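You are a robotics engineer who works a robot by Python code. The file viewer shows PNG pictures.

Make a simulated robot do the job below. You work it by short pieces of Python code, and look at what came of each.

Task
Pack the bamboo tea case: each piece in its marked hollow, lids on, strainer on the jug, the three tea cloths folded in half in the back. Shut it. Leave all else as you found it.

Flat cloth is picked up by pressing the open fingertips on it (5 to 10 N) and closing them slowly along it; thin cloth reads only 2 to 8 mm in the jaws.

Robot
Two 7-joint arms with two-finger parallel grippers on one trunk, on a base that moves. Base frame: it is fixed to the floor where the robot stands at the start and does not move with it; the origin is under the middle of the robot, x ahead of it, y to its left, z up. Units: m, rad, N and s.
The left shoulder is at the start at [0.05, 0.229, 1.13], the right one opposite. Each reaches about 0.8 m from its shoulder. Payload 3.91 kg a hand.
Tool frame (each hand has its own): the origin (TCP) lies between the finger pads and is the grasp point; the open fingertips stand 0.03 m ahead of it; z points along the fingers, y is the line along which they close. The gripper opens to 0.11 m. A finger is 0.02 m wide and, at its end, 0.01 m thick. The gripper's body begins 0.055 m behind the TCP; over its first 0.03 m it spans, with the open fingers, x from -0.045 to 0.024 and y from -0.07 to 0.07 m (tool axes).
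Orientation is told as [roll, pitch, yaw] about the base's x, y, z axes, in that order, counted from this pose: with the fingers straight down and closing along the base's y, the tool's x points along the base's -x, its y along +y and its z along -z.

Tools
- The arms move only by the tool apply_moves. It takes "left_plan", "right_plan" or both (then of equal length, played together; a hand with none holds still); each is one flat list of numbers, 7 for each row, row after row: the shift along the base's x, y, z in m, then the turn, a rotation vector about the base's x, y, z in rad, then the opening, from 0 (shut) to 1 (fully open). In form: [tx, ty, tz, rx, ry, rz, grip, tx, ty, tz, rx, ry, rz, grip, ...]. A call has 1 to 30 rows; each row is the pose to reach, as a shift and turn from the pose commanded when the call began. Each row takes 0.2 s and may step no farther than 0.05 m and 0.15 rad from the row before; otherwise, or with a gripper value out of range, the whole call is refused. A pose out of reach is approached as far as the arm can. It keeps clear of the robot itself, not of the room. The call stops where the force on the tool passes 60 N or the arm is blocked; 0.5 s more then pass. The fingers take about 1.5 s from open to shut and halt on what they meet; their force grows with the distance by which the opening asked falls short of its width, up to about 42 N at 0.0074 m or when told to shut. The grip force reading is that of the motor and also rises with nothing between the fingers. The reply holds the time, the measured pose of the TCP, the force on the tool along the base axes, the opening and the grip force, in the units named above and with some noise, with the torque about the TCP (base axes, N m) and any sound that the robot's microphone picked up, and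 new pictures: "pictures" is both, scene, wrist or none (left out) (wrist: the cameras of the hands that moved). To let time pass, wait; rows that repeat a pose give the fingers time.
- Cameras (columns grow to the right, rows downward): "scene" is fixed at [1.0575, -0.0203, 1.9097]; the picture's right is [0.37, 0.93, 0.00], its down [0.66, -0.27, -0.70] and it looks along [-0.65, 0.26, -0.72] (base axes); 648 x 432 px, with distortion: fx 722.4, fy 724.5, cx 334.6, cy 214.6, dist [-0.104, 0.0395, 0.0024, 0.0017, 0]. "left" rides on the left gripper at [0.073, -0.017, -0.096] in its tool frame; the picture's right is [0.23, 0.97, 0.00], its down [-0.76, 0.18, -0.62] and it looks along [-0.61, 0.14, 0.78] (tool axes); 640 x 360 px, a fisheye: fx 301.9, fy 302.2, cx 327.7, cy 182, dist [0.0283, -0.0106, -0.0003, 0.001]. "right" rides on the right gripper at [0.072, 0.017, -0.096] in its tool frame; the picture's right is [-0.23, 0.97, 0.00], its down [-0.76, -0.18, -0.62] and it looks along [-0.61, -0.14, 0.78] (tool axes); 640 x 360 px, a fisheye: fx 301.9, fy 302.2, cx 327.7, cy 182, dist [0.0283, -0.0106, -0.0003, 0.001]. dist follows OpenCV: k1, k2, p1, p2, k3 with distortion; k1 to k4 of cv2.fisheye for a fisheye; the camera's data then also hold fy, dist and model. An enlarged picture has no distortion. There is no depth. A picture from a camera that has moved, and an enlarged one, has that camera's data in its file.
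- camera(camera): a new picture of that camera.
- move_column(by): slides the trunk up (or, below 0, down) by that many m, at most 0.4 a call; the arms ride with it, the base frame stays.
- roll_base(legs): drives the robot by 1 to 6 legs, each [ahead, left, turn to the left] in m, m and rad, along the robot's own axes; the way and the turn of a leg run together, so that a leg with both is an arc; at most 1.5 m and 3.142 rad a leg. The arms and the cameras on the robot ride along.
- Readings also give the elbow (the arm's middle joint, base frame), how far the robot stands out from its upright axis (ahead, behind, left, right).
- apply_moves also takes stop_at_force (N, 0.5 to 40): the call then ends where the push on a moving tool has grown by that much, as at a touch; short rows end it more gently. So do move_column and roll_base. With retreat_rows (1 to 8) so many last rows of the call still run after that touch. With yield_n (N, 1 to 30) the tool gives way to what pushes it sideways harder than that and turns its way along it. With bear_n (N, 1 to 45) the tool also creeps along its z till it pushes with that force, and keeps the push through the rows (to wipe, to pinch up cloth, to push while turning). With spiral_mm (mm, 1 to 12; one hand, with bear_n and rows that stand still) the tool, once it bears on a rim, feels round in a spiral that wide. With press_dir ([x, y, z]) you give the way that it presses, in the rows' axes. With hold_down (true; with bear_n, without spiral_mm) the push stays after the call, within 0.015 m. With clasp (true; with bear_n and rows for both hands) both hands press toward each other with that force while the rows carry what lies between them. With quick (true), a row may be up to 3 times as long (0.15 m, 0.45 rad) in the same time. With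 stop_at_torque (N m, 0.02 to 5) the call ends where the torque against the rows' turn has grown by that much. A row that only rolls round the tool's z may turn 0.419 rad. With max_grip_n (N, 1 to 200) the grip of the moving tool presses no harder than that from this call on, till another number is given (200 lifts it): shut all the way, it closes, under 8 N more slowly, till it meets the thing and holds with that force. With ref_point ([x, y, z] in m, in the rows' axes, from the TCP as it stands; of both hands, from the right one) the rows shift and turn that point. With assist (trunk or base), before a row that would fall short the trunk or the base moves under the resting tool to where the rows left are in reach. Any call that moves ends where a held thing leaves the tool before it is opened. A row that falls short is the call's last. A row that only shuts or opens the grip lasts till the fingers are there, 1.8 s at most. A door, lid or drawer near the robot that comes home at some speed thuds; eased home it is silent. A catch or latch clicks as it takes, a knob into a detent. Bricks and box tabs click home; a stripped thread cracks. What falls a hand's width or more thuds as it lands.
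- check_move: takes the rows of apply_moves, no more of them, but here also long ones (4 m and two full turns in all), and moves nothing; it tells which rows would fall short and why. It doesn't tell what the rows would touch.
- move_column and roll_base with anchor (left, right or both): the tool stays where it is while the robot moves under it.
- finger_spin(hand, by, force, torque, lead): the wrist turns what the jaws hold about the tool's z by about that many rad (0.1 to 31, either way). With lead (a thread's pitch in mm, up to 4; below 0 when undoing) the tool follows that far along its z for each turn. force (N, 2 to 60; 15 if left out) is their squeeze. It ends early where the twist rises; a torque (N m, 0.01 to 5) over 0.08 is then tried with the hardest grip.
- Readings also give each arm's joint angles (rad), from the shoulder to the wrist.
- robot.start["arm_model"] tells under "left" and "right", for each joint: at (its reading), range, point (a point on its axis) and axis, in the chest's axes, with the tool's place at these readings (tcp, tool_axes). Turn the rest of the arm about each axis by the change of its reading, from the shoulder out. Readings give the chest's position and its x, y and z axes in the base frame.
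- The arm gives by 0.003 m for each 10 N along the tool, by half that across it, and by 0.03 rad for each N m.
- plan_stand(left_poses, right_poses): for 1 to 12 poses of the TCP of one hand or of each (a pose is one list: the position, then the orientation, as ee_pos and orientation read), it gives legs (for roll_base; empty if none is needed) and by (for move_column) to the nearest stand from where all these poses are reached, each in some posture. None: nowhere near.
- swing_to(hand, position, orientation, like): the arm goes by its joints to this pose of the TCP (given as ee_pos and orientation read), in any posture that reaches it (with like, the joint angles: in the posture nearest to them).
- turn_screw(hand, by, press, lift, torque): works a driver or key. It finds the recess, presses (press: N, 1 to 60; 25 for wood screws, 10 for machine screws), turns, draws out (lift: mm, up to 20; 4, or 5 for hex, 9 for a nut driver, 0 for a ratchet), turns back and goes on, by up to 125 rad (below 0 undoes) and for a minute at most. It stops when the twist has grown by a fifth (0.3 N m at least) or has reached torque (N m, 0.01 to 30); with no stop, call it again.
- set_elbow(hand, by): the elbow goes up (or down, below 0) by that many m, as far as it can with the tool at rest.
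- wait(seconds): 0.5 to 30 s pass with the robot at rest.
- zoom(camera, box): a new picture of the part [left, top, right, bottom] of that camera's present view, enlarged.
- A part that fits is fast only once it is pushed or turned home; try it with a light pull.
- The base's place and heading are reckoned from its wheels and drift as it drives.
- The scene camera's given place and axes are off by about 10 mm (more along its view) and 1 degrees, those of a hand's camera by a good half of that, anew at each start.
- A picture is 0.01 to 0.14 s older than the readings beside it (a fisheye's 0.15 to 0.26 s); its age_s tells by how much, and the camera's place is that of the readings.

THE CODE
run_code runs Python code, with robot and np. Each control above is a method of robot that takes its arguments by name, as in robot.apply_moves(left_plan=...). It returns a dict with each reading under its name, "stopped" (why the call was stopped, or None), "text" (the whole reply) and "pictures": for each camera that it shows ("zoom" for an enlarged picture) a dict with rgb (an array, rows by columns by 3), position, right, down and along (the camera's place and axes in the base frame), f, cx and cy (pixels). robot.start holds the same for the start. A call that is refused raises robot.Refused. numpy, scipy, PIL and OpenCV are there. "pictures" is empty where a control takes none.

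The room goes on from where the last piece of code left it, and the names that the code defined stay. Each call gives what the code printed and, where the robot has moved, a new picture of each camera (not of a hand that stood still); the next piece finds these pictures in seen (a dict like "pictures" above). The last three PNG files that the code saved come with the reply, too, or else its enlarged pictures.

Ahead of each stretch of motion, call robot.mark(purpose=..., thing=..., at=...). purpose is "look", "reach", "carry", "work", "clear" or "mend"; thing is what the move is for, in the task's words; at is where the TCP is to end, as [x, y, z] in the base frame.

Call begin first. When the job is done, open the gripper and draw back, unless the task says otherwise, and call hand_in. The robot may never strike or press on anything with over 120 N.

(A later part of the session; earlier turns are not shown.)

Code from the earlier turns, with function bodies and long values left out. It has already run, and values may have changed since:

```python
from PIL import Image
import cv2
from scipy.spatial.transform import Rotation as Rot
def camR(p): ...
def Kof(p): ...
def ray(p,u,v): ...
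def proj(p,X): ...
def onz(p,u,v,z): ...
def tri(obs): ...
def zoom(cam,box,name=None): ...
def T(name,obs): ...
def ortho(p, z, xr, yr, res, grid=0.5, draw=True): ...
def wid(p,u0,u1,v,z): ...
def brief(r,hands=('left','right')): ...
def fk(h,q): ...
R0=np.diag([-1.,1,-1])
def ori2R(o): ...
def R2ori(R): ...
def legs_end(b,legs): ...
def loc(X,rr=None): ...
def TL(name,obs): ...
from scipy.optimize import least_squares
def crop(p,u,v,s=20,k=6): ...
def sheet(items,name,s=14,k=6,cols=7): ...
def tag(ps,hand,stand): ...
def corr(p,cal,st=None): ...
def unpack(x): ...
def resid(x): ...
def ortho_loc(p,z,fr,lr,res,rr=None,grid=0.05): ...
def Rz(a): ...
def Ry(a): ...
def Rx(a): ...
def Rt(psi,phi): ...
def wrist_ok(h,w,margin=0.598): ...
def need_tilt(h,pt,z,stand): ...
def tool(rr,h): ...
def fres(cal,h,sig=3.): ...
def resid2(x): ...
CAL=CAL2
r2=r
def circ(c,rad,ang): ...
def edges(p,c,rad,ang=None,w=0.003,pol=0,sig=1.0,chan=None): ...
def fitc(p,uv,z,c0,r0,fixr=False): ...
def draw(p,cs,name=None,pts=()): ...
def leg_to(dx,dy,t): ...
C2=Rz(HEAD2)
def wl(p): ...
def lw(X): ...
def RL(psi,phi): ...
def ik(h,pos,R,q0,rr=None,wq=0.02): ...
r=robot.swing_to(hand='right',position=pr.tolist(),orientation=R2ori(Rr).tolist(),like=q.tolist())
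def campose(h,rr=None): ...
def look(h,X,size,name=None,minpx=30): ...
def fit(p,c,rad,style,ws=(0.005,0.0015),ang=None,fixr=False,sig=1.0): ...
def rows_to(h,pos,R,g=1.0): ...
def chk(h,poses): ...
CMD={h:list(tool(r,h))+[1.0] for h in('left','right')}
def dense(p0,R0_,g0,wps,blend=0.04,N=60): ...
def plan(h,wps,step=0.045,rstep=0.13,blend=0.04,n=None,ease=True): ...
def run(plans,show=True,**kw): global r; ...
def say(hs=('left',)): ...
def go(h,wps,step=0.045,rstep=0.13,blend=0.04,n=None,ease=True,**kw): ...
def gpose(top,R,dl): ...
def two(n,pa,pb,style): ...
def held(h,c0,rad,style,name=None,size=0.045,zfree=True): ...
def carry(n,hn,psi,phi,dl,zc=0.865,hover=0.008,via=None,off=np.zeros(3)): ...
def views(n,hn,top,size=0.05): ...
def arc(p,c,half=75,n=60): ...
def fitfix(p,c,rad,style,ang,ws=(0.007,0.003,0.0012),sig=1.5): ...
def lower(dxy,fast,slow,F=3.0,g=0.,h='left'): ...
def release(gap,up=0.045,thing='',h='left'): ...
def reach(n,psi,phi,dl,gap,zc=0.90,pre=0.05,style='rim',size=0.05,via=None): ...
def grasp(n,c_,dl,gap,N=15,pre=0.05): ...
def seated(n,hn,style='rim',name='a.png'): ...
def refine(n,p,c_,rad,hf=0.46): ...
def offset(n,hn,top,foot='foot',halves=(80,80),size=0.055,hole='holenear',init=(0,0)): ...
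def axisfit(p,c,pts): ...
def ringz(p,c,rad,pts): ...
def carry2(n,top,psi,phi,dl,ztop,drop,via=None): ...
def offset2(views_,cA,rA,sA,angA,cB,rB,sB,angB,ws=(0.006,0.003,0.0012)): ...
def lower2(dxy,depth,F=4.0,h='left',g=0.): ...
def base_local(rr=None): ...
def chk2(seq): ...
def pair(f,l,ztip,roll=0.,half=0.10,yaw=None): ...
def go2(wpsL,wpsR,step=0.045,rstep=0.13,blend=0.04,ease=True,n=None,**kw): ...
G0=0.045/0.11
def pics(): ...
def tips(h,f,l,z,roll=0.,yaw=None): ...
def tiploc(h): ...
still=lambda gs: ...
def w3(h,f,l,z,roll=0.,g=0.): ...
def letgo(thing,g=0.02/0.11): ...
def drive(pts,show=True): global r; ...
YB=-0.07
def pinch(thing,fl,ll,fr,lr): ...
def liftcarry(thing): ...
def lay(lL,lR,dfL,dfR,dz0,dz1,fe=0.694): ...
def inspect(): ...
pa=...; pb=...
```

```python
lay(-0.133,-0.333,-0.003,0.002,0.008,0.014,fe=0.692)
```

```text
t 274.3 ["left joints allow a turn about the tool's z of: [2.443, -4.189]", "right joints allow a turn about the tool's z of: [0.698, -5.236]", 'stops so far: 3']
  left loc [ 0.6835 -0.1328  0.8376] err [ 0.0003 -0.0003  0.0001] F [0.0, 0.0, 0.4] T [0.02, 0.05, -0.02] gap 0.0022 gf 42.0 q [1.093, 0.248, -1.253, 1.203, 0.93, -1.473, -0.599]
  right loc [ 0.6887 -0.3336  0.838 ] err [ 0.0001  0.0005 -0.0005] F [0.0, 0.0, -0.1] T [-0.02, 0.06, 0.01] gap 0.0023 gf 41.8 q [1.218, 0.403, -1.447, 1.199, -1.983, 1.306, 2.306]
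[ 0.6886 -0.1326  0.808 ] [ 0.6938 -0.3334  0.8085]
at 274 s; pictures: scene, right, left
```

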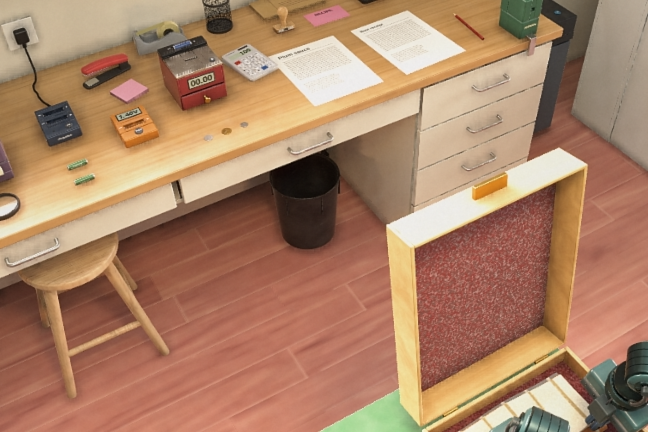

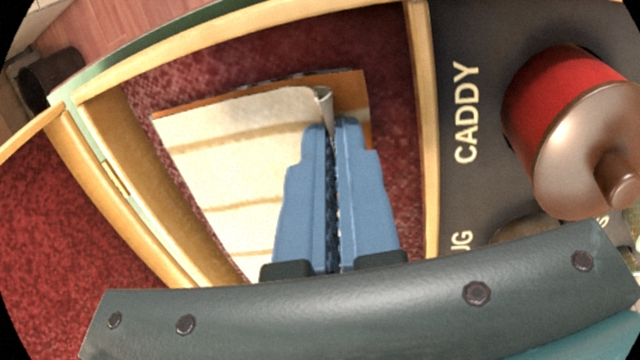

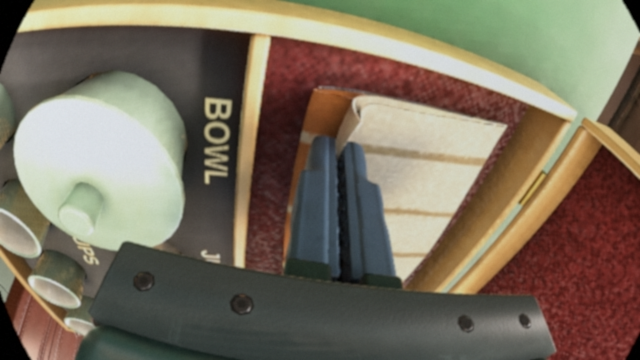

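```python
letgo('cream tea cloth')
inspect()
sc=zoom('scene',[370,130,610,370],'c')
```

```text
t 276.5 ["left joints allow a turn about the tool's z of: [2.443, -3.84]", "right joints allow a turn about the tool's z of: [0.698, -5.411]", 'stops so far: 3']
  left loc [ 0.6714 -0.1327  0.9429] err [ 0.0004 -0.0003  0.0004] F [0.1, 0.1, 0.2] T [0.01, 0.02, -0.01] gap 0.0446 gf 0.1 q [1.22, 0.29, -1.162, 1.382, 1.021, -1.703, -0.531]
  right loc [ 0.6769 -0.3331  0.9435] err [-0.0002  0.     -0.    ] F [0.0, 0.0, 0.0] T [0.0, 0.01, 0.0] gap 0.0454 gf 0.1 q [1.363, 0.475, -1.372, 1.384, -1.895, 1.511, 2.372]
at 276 s; pictures: scene, right, left, b.png, a.png, c.png
```

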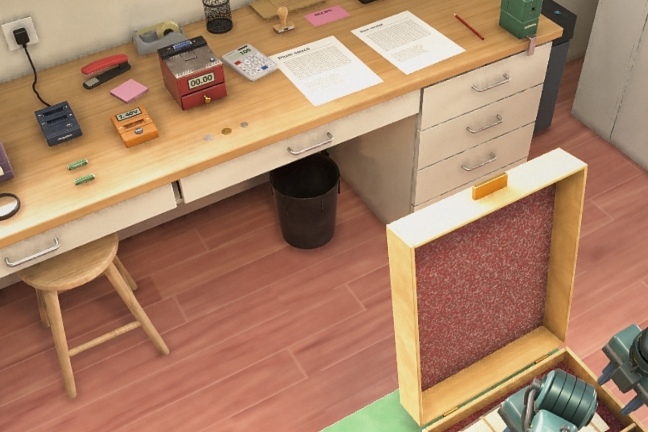

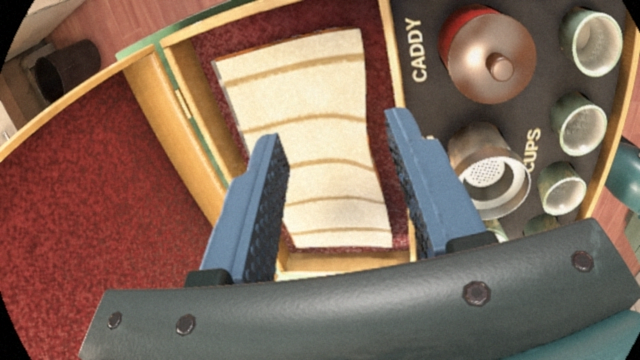

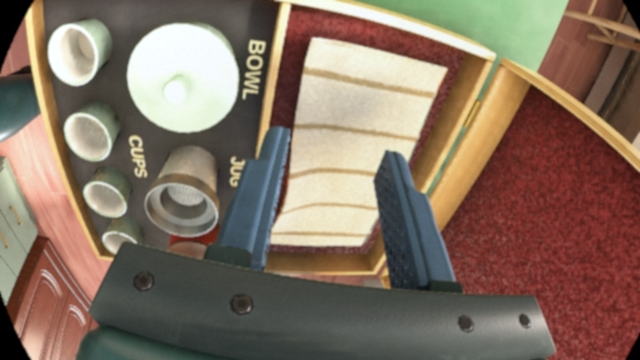

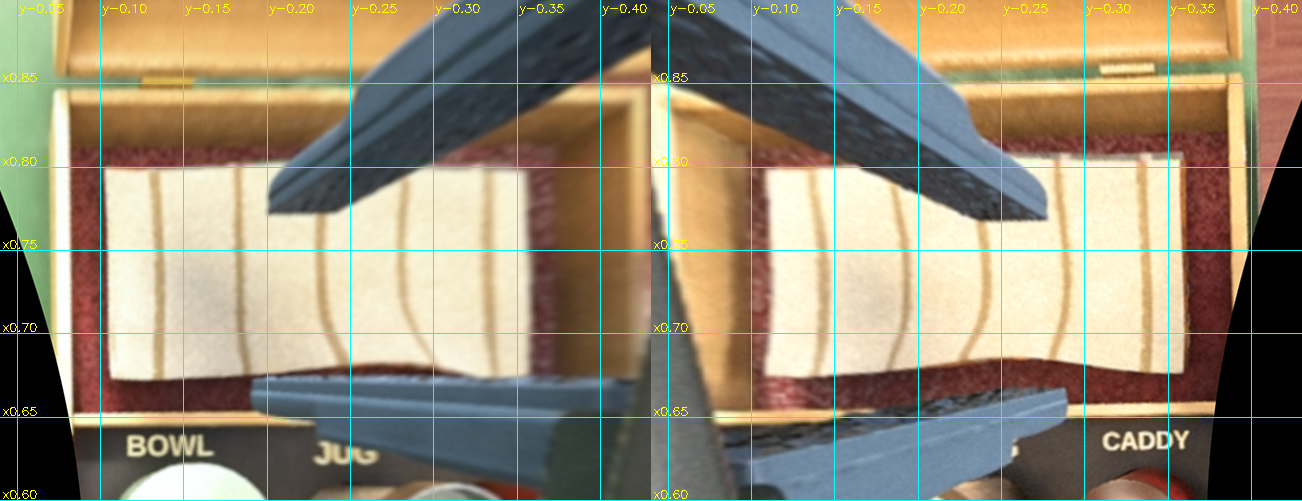

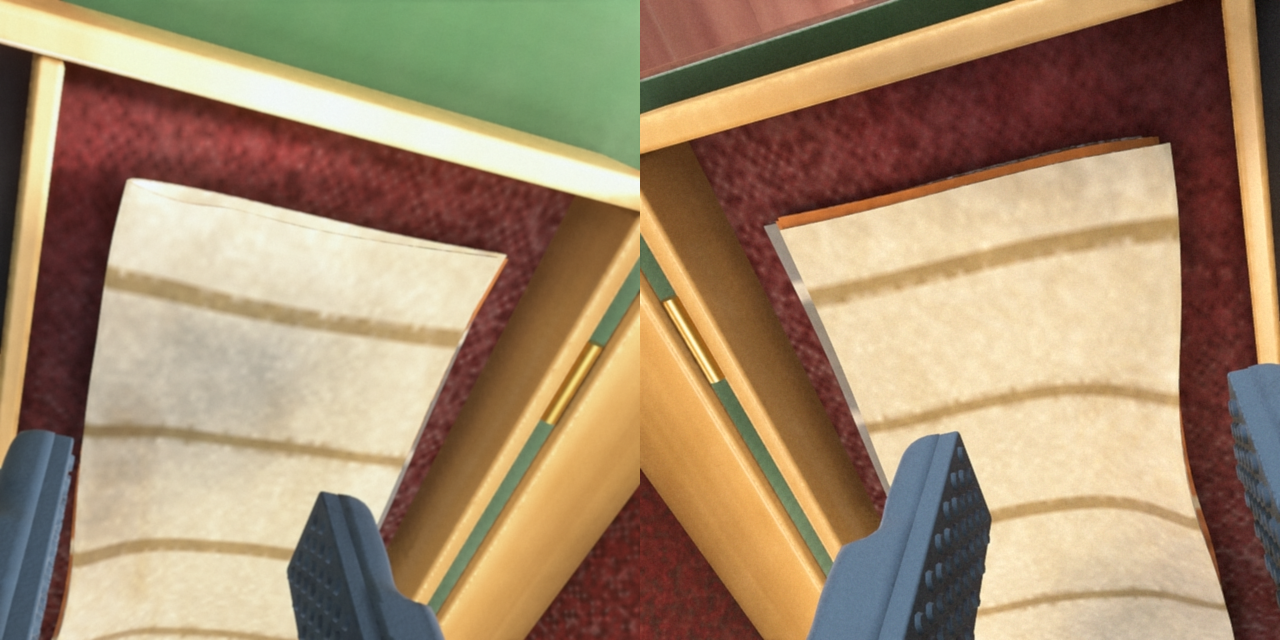

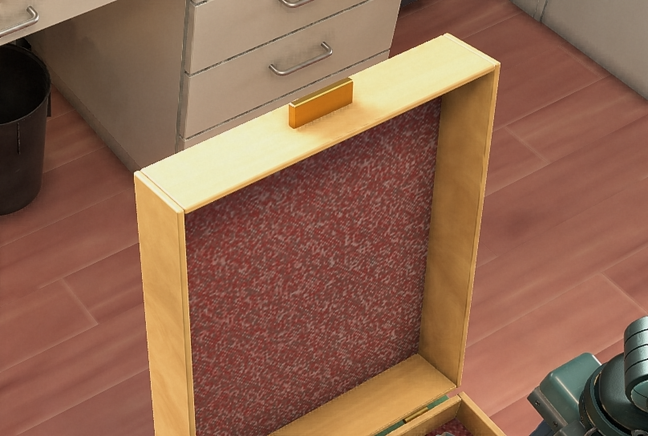

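```python
hl=look('left',wl([0.83,-0.13,0.815]),0.06); hr=look('right',wl([0.832,-0.325,0.815]),0.06)
Image.fromarray(np.hstack([hl['rgb'],hr['rgb']])).save('a.png')
st=zoom('scene',[450,150,540,215],'b'); sb=zoom('scene',[400,320,600,432],'c')
for nm,(u,v) in dict(Lin=(184,211),Lout=(135,173)).items():
    d=ray(sc,u,v); o=lw(sc['position']); dl=d@C2
    print(nm,[o+dl*(l_-o[1])/dl[1] for l_ in(-0.06,-0.07,-0.08)])
for nm,(u,v) in dict(Rin=(501,63),Rout=(449,33),caseR=(462,393)).items():
    d=ray(sc,u,v); o=lw(sc['position']); dl=d@C2
    print(nm,[o+dl*(l_-o[1])/dl[1] for l_ in(-0.38,-0.39,-0.40)])
print(lw(sc['position']))
```

```text
Lin [array([ 0.8646, -0.06  ,  1.2246]), array([ 0.878 , -0.07  ,  1.2062]), array([ 0.8913, -0.08  ,  1.1877])]
Lout [array([ 0.9308, -0.06  ,  1.2017]), array([ 0.9459, -0.07  ,  1.1826]), array([ 0.9611, -0.08  ,  1.1635])]
Rin [array([ 0.8932, -0.38  ,  1.2103]), array([ 0.9008, -0.39  ,  1.2002]), array([ 0.9084, -0.4   ,  1.1901])]
Rout [array([ 0.9528, -0.38  ,  1.1971]), array([ 0.9612, -0.39  ,  1.1868]), array([ 0.9696, -0.4   ,  1.1765])]
caseR [array([ 0.8127, -0.38  ,  0.8454]), array([ 0.8191, -0.39  ,  0.83  ]), array([ 0.8255, -0.4   ,  0.8146])]
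[0.369  0.3115 1.9097]
at 276 s; pictures: a.png, b.png, c.png
```

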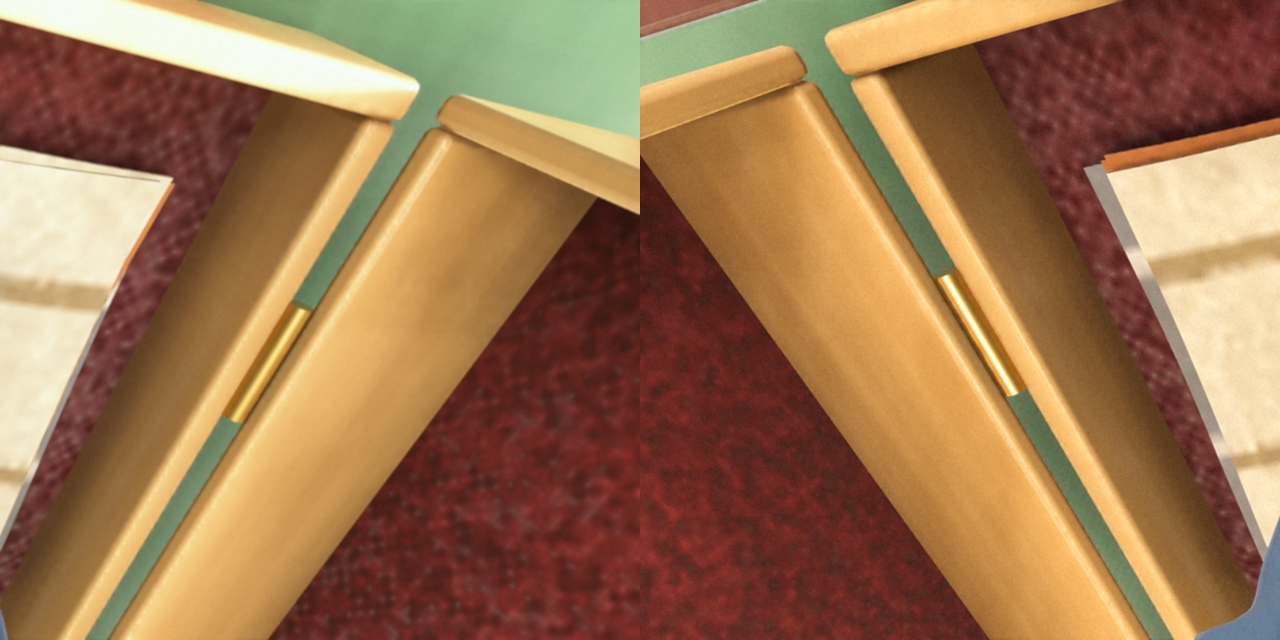

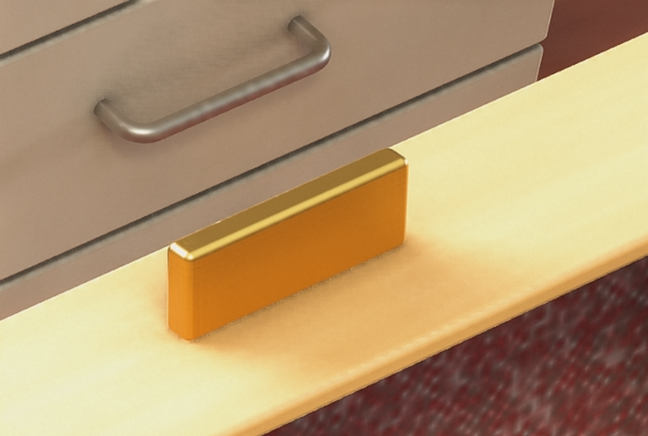

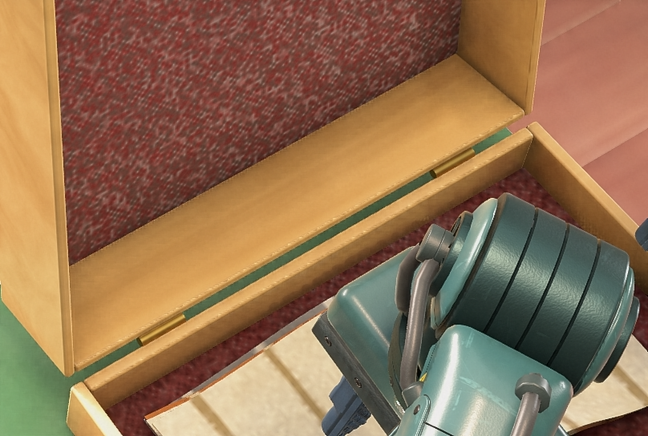

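```python
ZR=0.8145
hpL=lw(onz(hl,266,364,ZR)); hpR=lw(onz(hr,341,333,ZR)); print('pins',hpL,hpR,'corners',lw(onz(hl,419,84,ZR)),lw(onz(hr,185,32,ZR)))
pa,pb=pics()
print('front wall outer, left cam',lw(onz(pa,27,0,ZR)),lw(onz(pa,52,150,ZR)),lw(onz(pa,97,258,ZR)))
print('front wall outer, right cam',lw(onz(pb,640,130,ZR)),lw(onz(pb,598,215,ZR)))
HG=np.array([0.8305,-0.2285,ZR])
def lidpt(a,s,t,y,H=None):
    """s along the lid from the hinge, t out of its rim plane, y along the hinge; a: opening angle"""
    H=HG if H is None else H
    return H+Rz(0.018)@np.array([-s*np.cos(a)+t*np.sin(a),y,s*np.sin(a)+t*np.cos(a)])
Wd=0.158; Ln=0.388
def model(x):
    a,D,t0,t1,hh,w=x[6:]
    return [(sc,184,211,lidpt(a,Ln,0.001,Wd)),(sc,135,173,lidpt(a,Ln,D,Wd)),(sc,501,63,lidpt(a,Ln,0.001,-Wd)),(sc,449,33,lidpt(a,Ln,D,-Wd)),
     (sb,534,121,lidpt(0,0.004,0,-Wd)),(sb,71,387,lidpt(0,0.004,0,Wd)),(sb,68,377,lidpt(a,0.004,0.001,Wd)),(sb,162,329,lidpt(0,0,0,0.0975)),(sb,453,162,lidpt(0,0,0,-0.0975)),(sb,0,292,lidpt(a,0.004,D,Wd)),
     (st,190,342,lidpt(a,Ln,t0,w)),(st,406,245,lidpt(a,Ln,t0,-w)),(st,190,260,lidpt(a,Ln+hh,t0,w)),(st,409,161,lidpt(a,Ln+hh,t0,-w)),(st,167,246,lidpt(a,Ln+hh,t1,w))]
def rs(x):
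    o=[]
    for p,u,v,X_ in model(x):
        q=corr(dict(p,hand='s'),{'s':x[:6]}); o+=list((proj(q,wl(X_))-[u,v])/(p['f']/1000))
    return np.r_[o,x[:3]/0.025,x[3:6]/0.025]
s_=least_squares(rs,np.r_[np.zeros(6),1.75,0.06,0.025,0.031,0.02,0.03],loss='soft_l1'); print(s_.x,np.degrees(s_.x[6]),s_.fun[:30].round(1))
LA,LD,T0,T1,TH,TW=s_.x[6:]
print('tab tip',lidpt(LA,Ln+TH,(T0+T1)/2,0),'closed',lidpt(0,Ln+TH,(T0+T1)/2,0))
```

```text
pins [ 0.8308 -0.1324  0.8145] [ 0.8371 -0.3335  0.8145] corners [ 0.8261 -0.0717  0.8145] [ 0.8347 -0.3947  0.8145]
front wall outer, left cam [ 0.442  -0.0829  0.8145] [ 0.4411 -0.223   0.8145] [ 0.4437 -0.3934  0.8145]
front wall outer, right cam [ 0.4198 -0.2714  0.8145] [ 0.4332 -0.1643  0.8145]
[ 0.0057  0.0054  0.0358 -0.0091 -0.0026  0.0076  1.7338  0.0621  0.0323  0.0397  0.021   0.0292] 99.33985748550162 [-2.3  1.9  0.5 -0.7  0.7  0.5 -0.7 -0.6  0.1  0.3  0.8 -0.  -0.5 -1.   0.4 -1.  -2.6  0.8  0.4  1.4 -0.2 -0.1 -0.  -0.5  0.1  0.1  0.2  0.2  0.2 -0.3]
tab tip [ 0.9324 -0.2267  1.2123] closed [ 0.4216 -0.2359  0.8505]
at 276 s; pictures: none, as the robot has not moved
```

```python
def lidpose(a,tilt,back=0.,H=None,s=0.0145):
    R=C2@Rz(0.018)@Ry(-np.radians(tilt))@R0
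    return wl(lidpt(a,Ln+s,(T0+T1)/2,0,H))-(0.022+back)*R[:,2],R
robot.mark(purpose="reach",thing="lid of the tea case",at=lidpose(LA,50)[0].tolist())
drive([(0.116,-0.135,-0.64)])
seq=[(wl([0.74,-0.27,1.17]),RL(-25,35)),lidpose(LA,50,0.05),lidpose(LA,50)]+[lidpose(np.radians(a),np.interp(a,[0,40,99],[20,40,50])) for a in(90,75,60,45,30,15,0)]
print(chk('left',seq))
```

```text
t 278.5 ['stops so far: 3']
  left loc [ 0.5978 -0.4047  0.9426] err [0. 0. 0.] F [0.2, 0.0, 0.4] T [0.01, 0.01, -0.01] gap 0.0446 gf 0.1 q [1.22, 0.288, -1.164, 1.381, 1.019, -1.702, -0.532]
  right loc [ 0.4943 -0.5759  0.9435] err [0. 0. 0.] F [-0.1, 0.0, -0.2] T [-0.01, -0.01, 0.0] gap 0.0454 gf 0.1 q [1.363, 0.476, -1.37, 1.384, -1.894, 1.511, 2.37]
base [ 0.1158 -0.1332 -0.6366]
every row is in reach
at 279 s; pictures: scene, right, left
```

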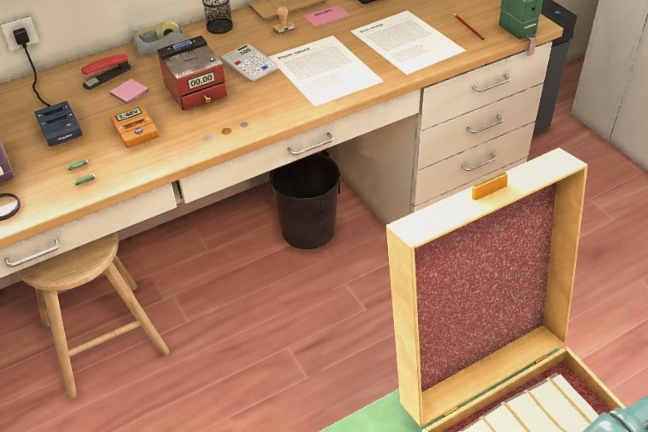

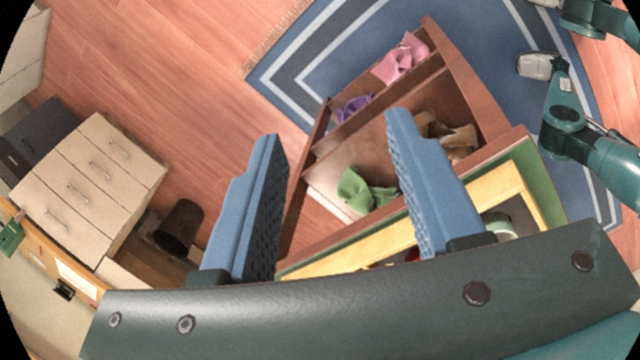

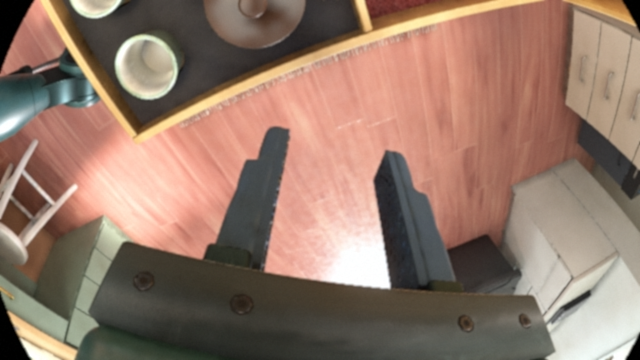

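```python
pa=corr(dict(seen['left'],hand='left'),CAL); print('front right corner',lw(onz(pa,135,139,ZR)),'divider end',lw(onz(pa,366,32,ZR)))
pg,Rg=lidpose(LA,50,0.055)
robot.mark(purpose="reach",thing="lid of the tea case",at=lidpose(LA,50)[0].tolist())
go('left',[(wl([0.70,-0.29,1.16]),RL(-45,28),0.65),(pg,Rg,0.085/0.11)],blend=0.2)
tp=look('left',wl(lidpt(LA,Ln+0.01,0.036,0)),0.06)
pts=[proj(tp,wl(lidpt(LA,Ln+s_,t_,y_))) for s_ in(0,TH) for t_ in(T0,T1) for y_ in(-TW,TW)]
im=tp['rgb'].copy()
for u,v in pts: cv2.drawMarker(im,(int(u),int(v)),(0,255,255),cv2.MARKER_CROSS,9,1)
Image.fromarray(im).save('a.png'); print(np.round(pts))
```

```text
front right corner [ 0.448  -0.3922  0.8145] divider end [ 0.6518 -0.3877  0.8145]
t 282.7 ["left joints allow a turn about the tool's z of: [4.014, -2.793]", 'stops so far: 3']
  left loc [ 0.8725 -0.2275  1.2553] err [-0.0002 -0.0002 -0.    ] F [0.0, 0.0, 0.6] T [0.03, -0.06, -0.01] gap 0.0848 gf 0.1 q [1.655, 0.548, -0.923, 1.079, 0.513, -1.681, 0.812]
[[188. 269.]
 [463. 334.]
 [189. 276.]
 [453. 338.]
 [169. 373.]
 [440. 433.]
 [170. 376.]
 [431. 434.]]
at 283 s; pictures: scene, left, a.png
```

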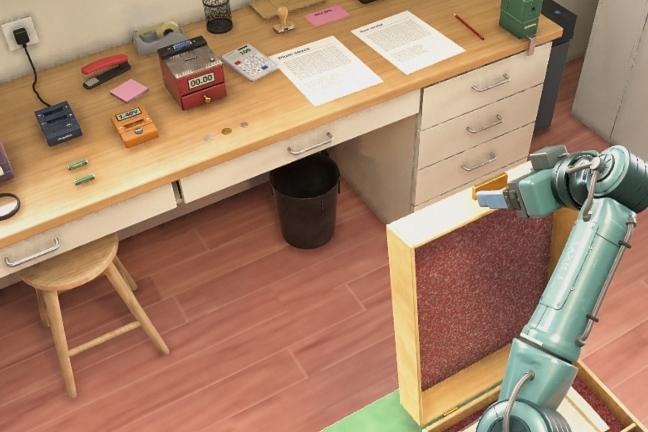

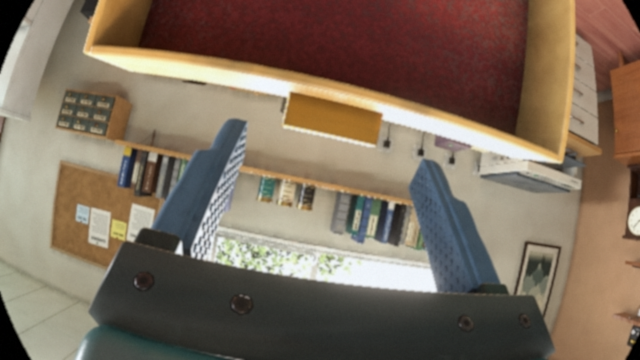

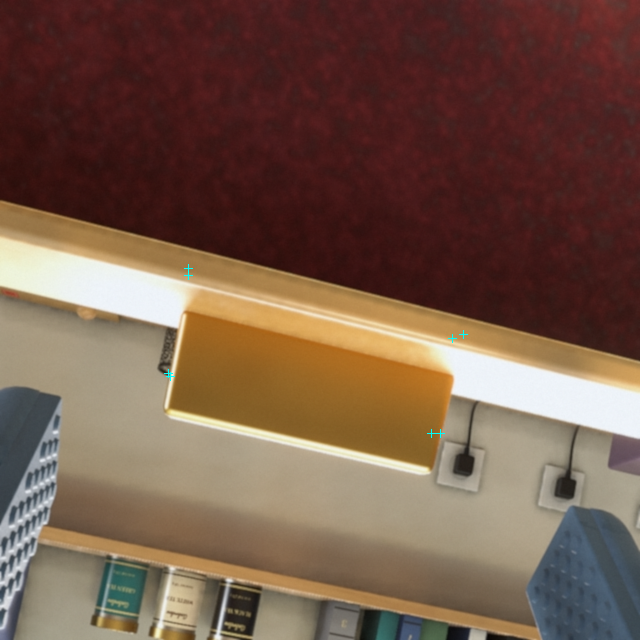

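```python
cA=look('left',wl(lidpt(LA,Ln,0,-Wd))+[0,0,.008],0.025); cB=look('left',wl(lidpt(LA,Ln,0,Wd))+[0,0,.008],0.025)
Image.fromarray(np.hstack([cA['rgb'],cB['rgb']])).save('a.png')
pa=corr(dict(seen['left'],hand='left'),CAL)
ob=[(tp,183,311,(Ln,T0,-1)),(tp,454,376,(Ln,T0,1)),(tp,163,412,(Ln+TH,T0,-1)),(tp,431,475,(Ln+TH,T0,1))]
def rs(x):
    o=[]; c0=lidpt(LA,Ln,T0,0); f=lambda X_: wl(c0+Rot.from_rotvec([x[5],0,x[3]]).as_matrix()@(X_-c0)+x[:3])
    for p,u,v,(s_,t_,sg) in ob: o+=list((proj(p,f(lidpt(LA,s_,t_,sg*x[4])))-[u,v])/2)
    for u,v,sg in((84,51,-1),(564,164,1)): o+=list((proj(pa,f(lidpt(LA,Ln,0,sg*Wd)))-[u,v]))
    return np.r_[o,(x[4]-TW)/0.001]
s_=least_squares(rs,[0,0,0.008,0,TW,0]); print(s_.x,s_.fun.round(1))
```

```text
[0.0055 0.0009 0.0071 0.0154 0.0297 0.0198] [ 0.3 -0.5  0.2  0.4  0.1 -1.  -0.1 -1.4 -0.6  1.9 -0.4  2.   0.5]
at 283 s; pictures: a.png
```

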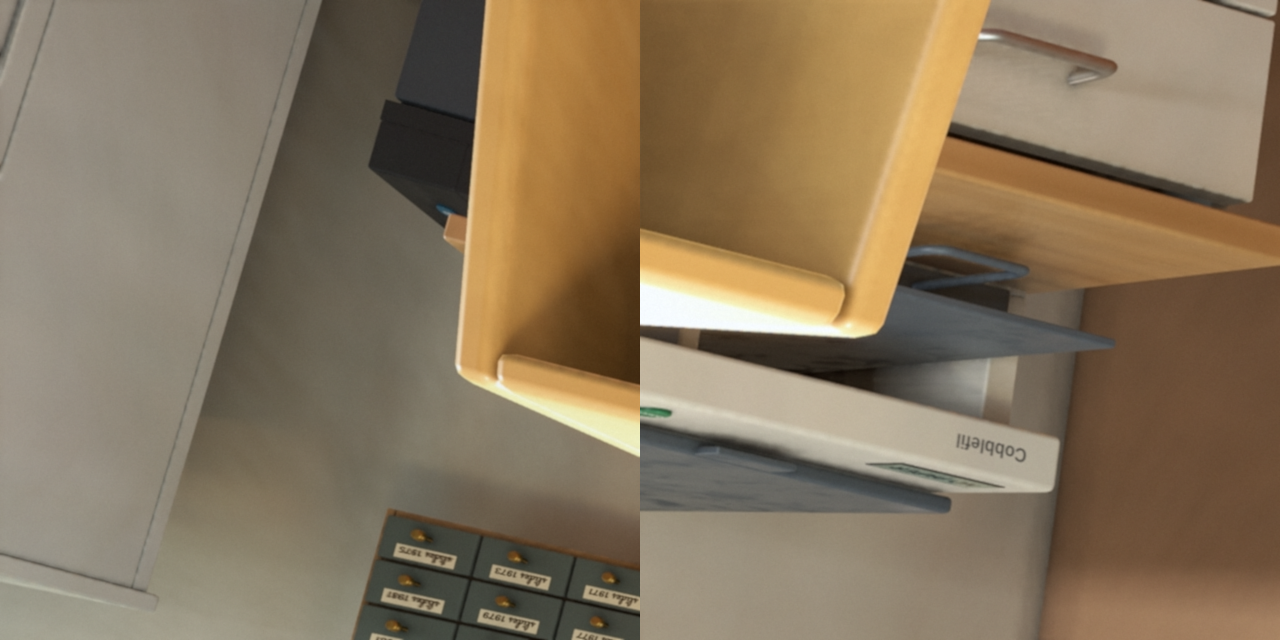

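```python
DO=np.array([0.0055,0.001,0.007]); DC=np.array([0.003,0.0,0.0])
def arcpose(adeg,g=0.):
    a=np.radians(adeg); k=np.clip(a/LA,0,1); p,R=lidpose(a,np.interp(adeg,[0,40,np.degrees(LA)],[20,40,50]))
    return p+C2@(DO*k+DC*(1-k)),R,g
p_,R_,_=arcpose(np.degrees(LA))
rows=plan('left',[(p_-0.03*R_[:,2],R_,0.082/0.11),(p_,R_,0.078/0.11)],step=0.022)
last=rows[-1].copy(); last[6]=0.
run({'left':np.vstack([rows,rows[-1],last])},max_grip_n=28)
tp=look('left',p_+0.02*R_[:,2],0.055,'a')
```

```text
t 285.3 ["left joints allow a turn about the tool's z of: [3.84, -2.618]", 'stops so far: 3']
  left loc [ 0.9198 -0.2274  1.227 ] err [0.0001 0.0014 0.    ] F [-1.0, 2.5, 0.8] T [0.05, -0.04, -0.23] gap 0.0598 gf 25.5 q [1.646, 0.496, -0.929, 0.85, 0.487, -1.496, 0.744]
at 285 s; pictures: scene, left, a.png
```

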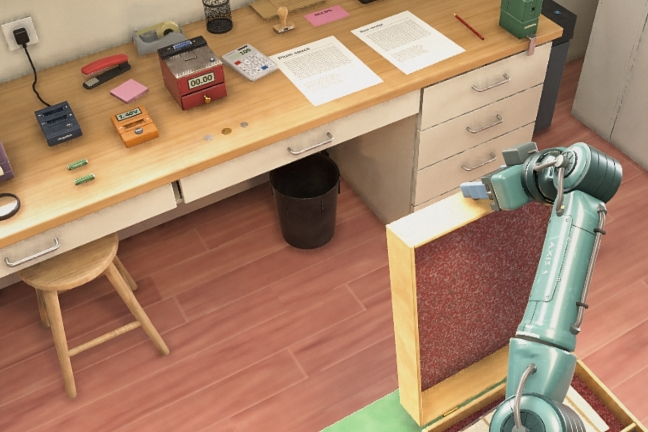

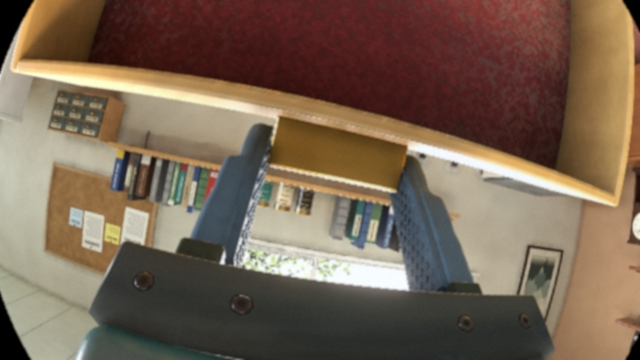

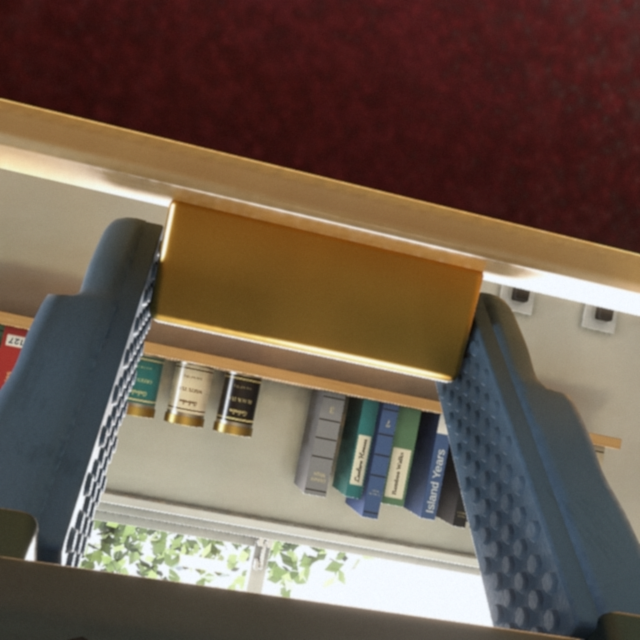

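```python
def arcrows(angles,ex=np.zeros(3)):
    p0,Rc,_=CMD['left']; rows=[]
    for i,a in enumerate(angles):
        p,R,g=arcpose(a); rows.append(np.r_[p+ex-p0,Rot.from_matrix(R@Rc.T).as_rotvec(),0.])
    return np.array(rows)
def flocal():
    F=np.array(r['left_contact_force'])@C2; print('force (f,l,z)',F.round(1))
robot.mark(purpose="work",thing="lid of the tea case",at=arcpose(0)[0].tolist())
EX=C2@np.array([0,-0.001,0])
run({'left':arcrows(np.linspace(np.degrees(LA),94,8)[1:],EX)},stop_at_force=14); flocal()
```

```text
t 287.1 ["left joints allow a turn about the tool's z of: [4.014, -2.793]", 'stops so far: 3']
  left loc [ 0.8832 -0.2291  1.2342] err [-0.0002  0.0013 -0.0003] F [-2.1, 2.9, 2.2] T [-0.42, 0.12, -0.3] gap 0.0598 gf 24.6 q [1.632, 0.559, -0.955, 1.061, 0.529, -1.63, 0.817]
force (f,l,z) [ 1.8 -3.1  2.2]
at 287 s; pictures: scene, left
```

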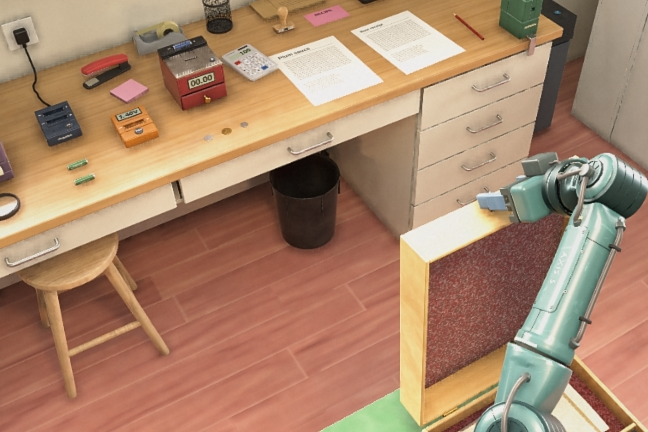

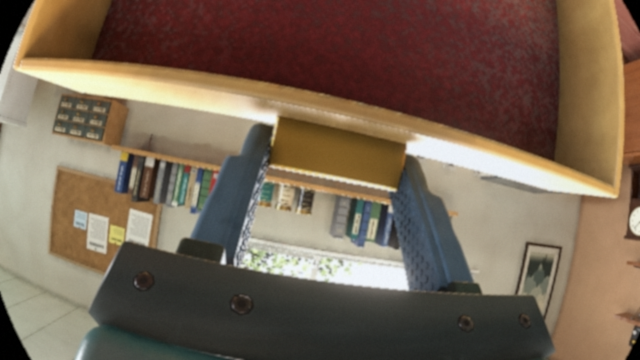

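```python
EX=C2@np.array([0,-0.002,0.0005])
run({'left':arcrows(np.r_[92.5,np.linspace(89.5,47,12),45],EX)}); flocal()
```

```text
t 290.4 ["left joints allow a turn about the tool's z of: [5.061, -0.873]", 'stops so far: 3']
  left loc [ 0.5616 -0.2343  1.1432] err [-0.0004 -0.0008 -0.0017] F [-2.2, -1.3, -2.2] T [-0.4, 0.16, 0.2] gap 0.0599 gf 25.1 q [2.105, 0.656, -1.703, 2.175, 1.407, -1.881, 2.051]
force (f,l,z) [ 2.3  1.1 -2.2]
at 290 s; pictures: scene, left
```

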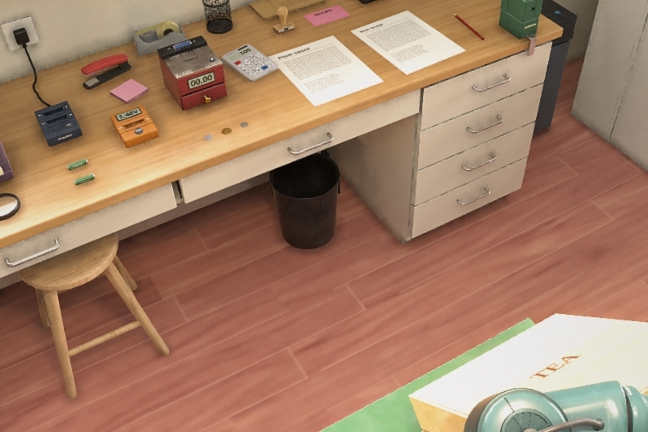

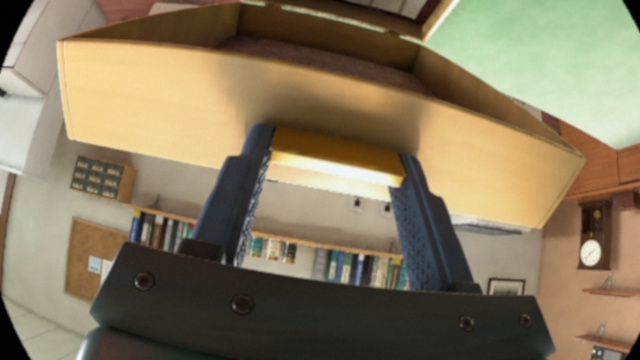

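```python
EX=C2@np.array([0.001,-0.001,-0.0005])
rows=arcrows(np.r_[43,np.linspace(39.5,7,10),5],EX)
t_=robot.check_move(left_plan=[float(x) for x in arcrows(np.r_[43,np.linspace(39.5,7,10),5,0],EX).ravel()])['text']; print(t_)
if 'every row is in reach' in t_:
    run({'left':rows}); flocal(); print(lw(np.array(r['left_elbow'])))
```

```text
every row is in reach
t 293.1 ["left joints allow a turn about the tool's z of: [5.934, -0.524]", 'stops so far: 3']
  left loc [ 0.4259 -0.2366  0.9055] err [ 0.0026  0.0001 -0.0001] F [3.7, 2.0, -0.5] T [-0.22, 0.06, -0.01] gap 0.0599 gf 25.1 q [1.682, 0.354, -2.021, 2.32, 1.176, -1.55, 2.67]
force (f,l,z) [-3.9 -1.6 -0.5]
[ 0.5844 -0.0819  1.1929]
at 293 s; pictures: scene, left
```

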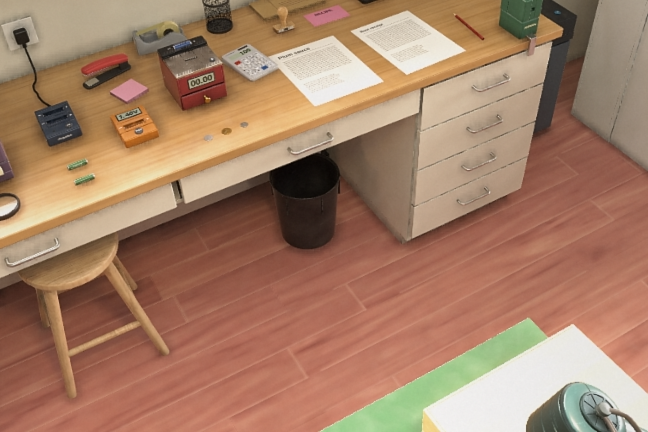

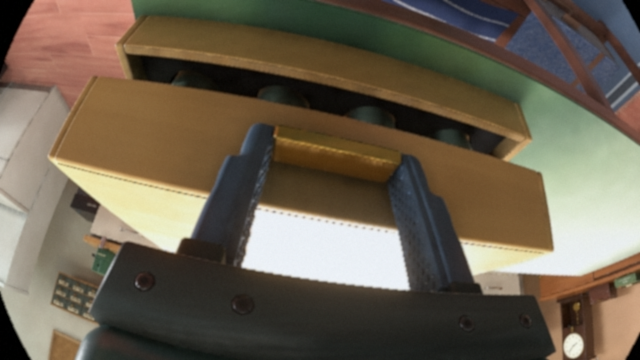

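```python
EX=C2@np.array([-0.0015,-0.0015,0])
run({'left':arcrows(np.r_[np.linspace(4.4,1,6),np.arange(0.7,-1.3,-0.25)],EX)},stop_at_force=7); flocal()
print('pivot',lw(tool(r,'left')[0]+0.022*tool(r,'left')[1][:,2]))
ga=look('left',wl([0.445,-0.235,0.815]),0.07); gb=look('right',wl([0.45,-0.39,0.815]),0.06)
Image.fromarray(np.hstack([ga['rgb'],gb['rgb']])).save('a.png')
```

```text
t 295.1 ["left joints allow a turn about the tool's z of: [5.934, -0.698]", 'stops so far: 3', "stopped in row 7 (left hand): the force on the tool changed by as much as was asked; the commanded pose now lies on the row's line, as far along as the tool got"]
  left loc [ 0.4233 -0.2364  0.8799] err [0. 0. 0.] F [-0.9, -3.1, 1.1] T [-0.1, 0.22, -0.01] gap 0.0599 gf 25.2 q [1.618, 0.351, -2.054, 2.285, 1.115, -1.52, 2.665]
force (f,l,z) [1.2 3.  1.1]
pivot [ 0.4312 -0.2362  0.8594]
at 295 s; pictures: scene, left, a.png
```

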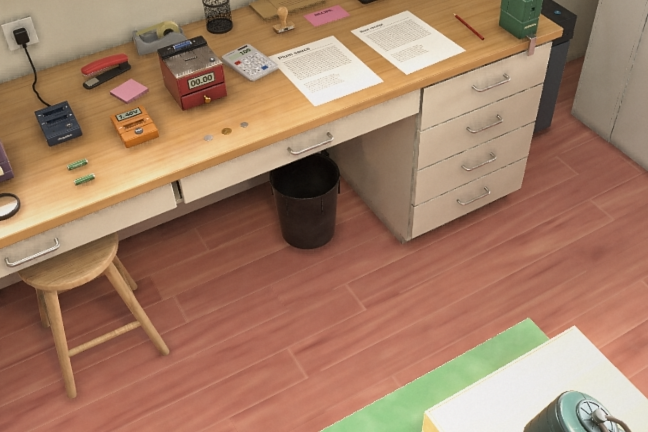

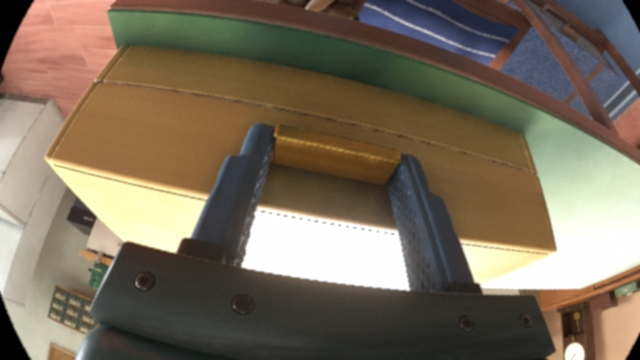

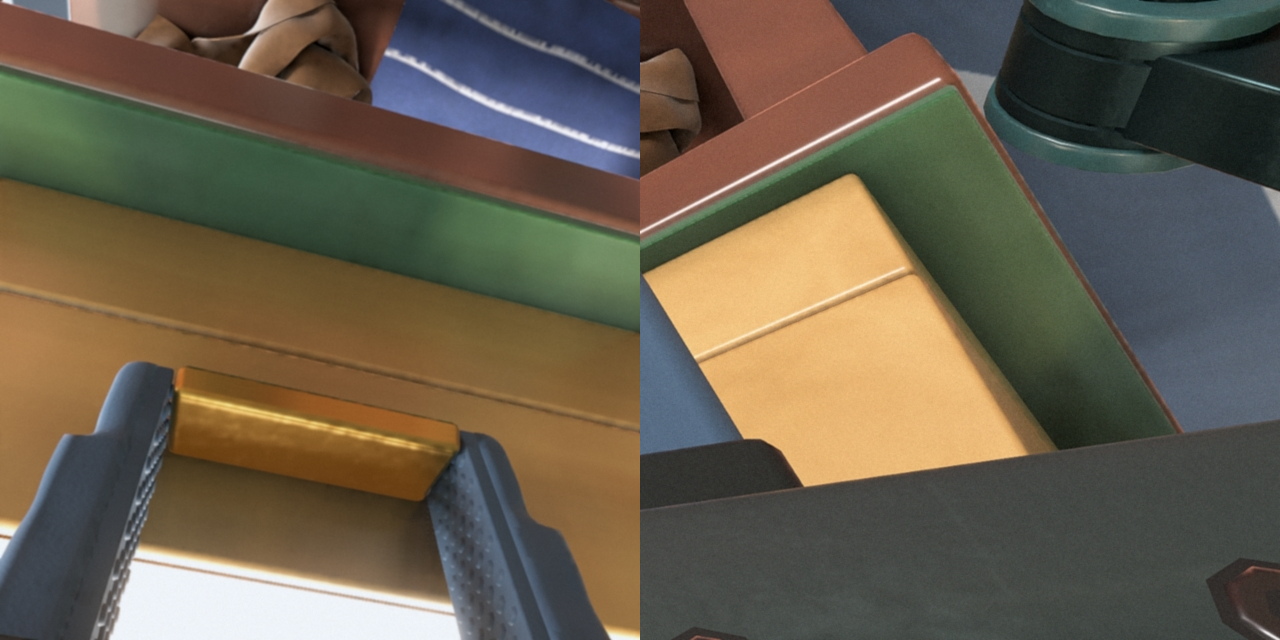

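```python
ga=look('left',wl([0.445,-0.385,0.815]),0.015); gb=look('right',wl([0.46,-0.395,0.815]),0.015); gc=look('left',wl([0.44,-0.08,0.815]),0.015)
Image.fromarray(np.hstack([ga['rgb'],gb['rgb'],gc['rgb']])).save('a.png'); print(r['text'])
```

```text
time_s: 295.1
left_ee_pos: [0.9516, 0.52, 0.8799]
left_orientation: [0.007, -0.367, -3.034]
left_contact_force: [-0.9, -3.1, 1.1]
left_ft_torque: [-0.1, 0.22, -0.01]
left_finger_gap: 0.0599
left_grip_force: 25.2
left_joint angles: [1.618, 0.351, -2.054, 2.285, 1.115, -1.52, 2.665]
left_elbow: [0.806, 0.3519, 1.1729]
right_ee_pos: [0.8489, 0.8511, 0.9436]
right_orientation: [-0.177, -0.003, -2.03]
right_contact_force: [-0.1, -0.1, 0.0]
right_ft_torque: [0.01, 0.0, -0.01]
right_finger_gap: 0.0454
right_grip_force: 0.1
right_joint angles: [1.365, 0.475, -1.37, 1.384, -1.894, 1.513, 2.37]
right_elbow: [1.168, 0.9192, 1.114]
left joints allow a turn about the tool's z of: [5.934, -0.698]
trunk travel left (down, up): [-0.389, 0.114]
robot x, y, heading: [1.2692, 0.4476, 2.601]
stands out: [0.61, 0.3, 0.39, 0.42]
chest position: [1.2677, 0.4461, 1.1687]
chest axes: [[-0.8567, 0.5158, 0.0002], [-0.5158, -0.8567, -0.0003], [0.0, -0.0003, 1.0]]
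stops so far: 3
stopped in row 7 (left hand): the force on the tool changed by as much as was asked; the commanded pose now lies on the row's line, as far along as the tool got
at 295 s; pictures: a.png
```

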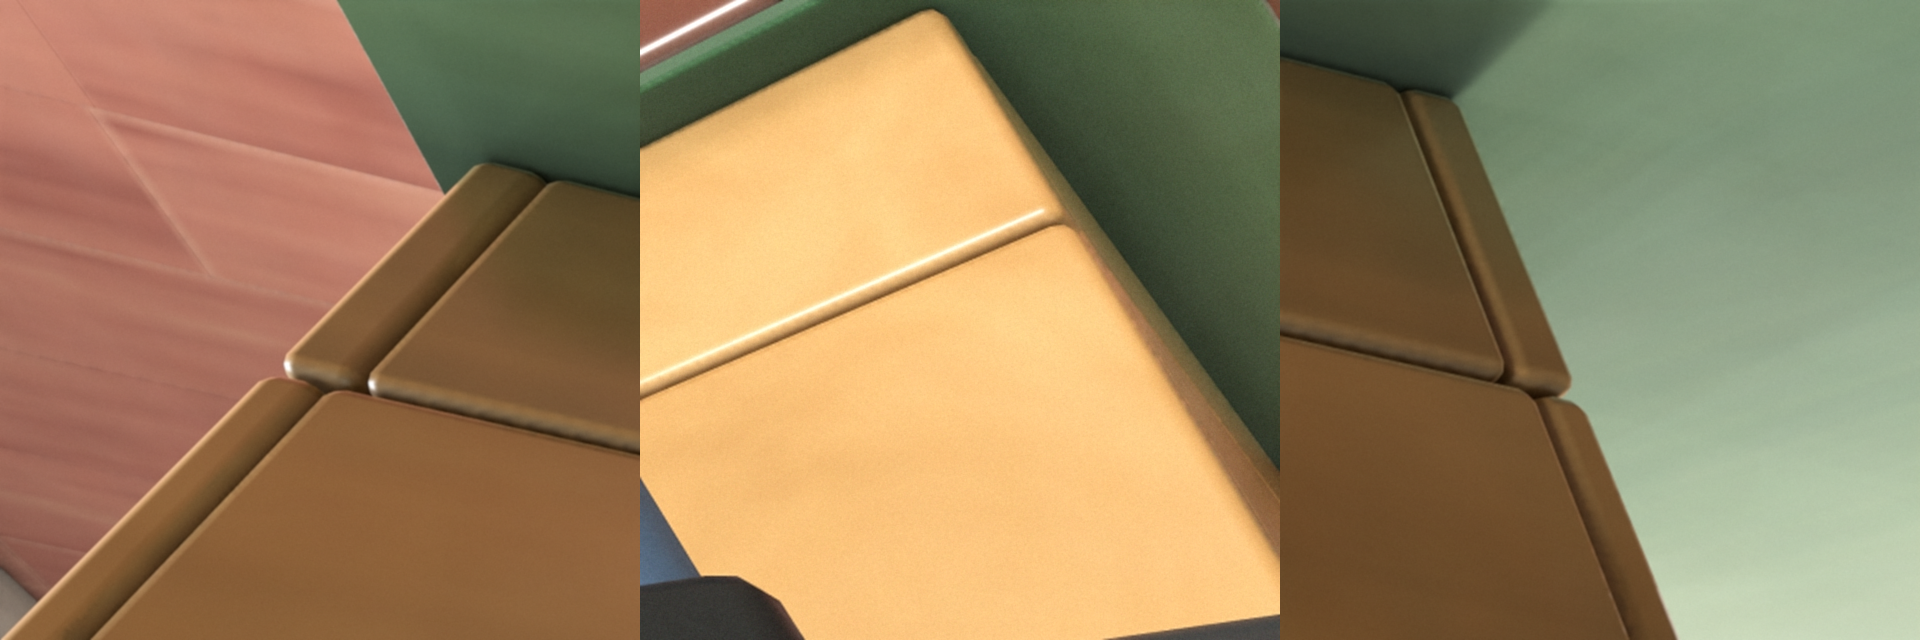

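```python
z0=tool(r,'left')[0][2]
run({'left':still([0.]*5)},bear_n=12,press_dir=[0,0,-1]); flocal(); print('went down',z0-tool(r,'left')[0][2])
ga=look('left',wl([0.445,-0.385,0.815]),0.015); gb=look('right',wl([0.46,-0.395,0.815]),0.015); gc=look('left',wl([0.44,-0.08,0.815]),0.015)
Image.fromarray(np.hstack([ga['rgb'],gb['rgb'],gc['rgb']])).save('a.png')
```

```text
t 296.3 ["left joints allow a turn about the tool's z of: [5.934, -0.698]", 'stops so far: 3']
  left loc [ 0.4233 -0.2364  0.8799] err [0. 0. 0.] F [-2.2, -4.5, 12.4] T [-0.15, 0.1, 0.01] gap 0.0599 gf 25.1 q [1.616, 0.353, -2.053, 2.283, 1.114, -1.52, 2.663]
force (f,l,z) [ 2.6  4.3 12.4]
went down 0.0
at 296 s; pictures: scene, a.png
```

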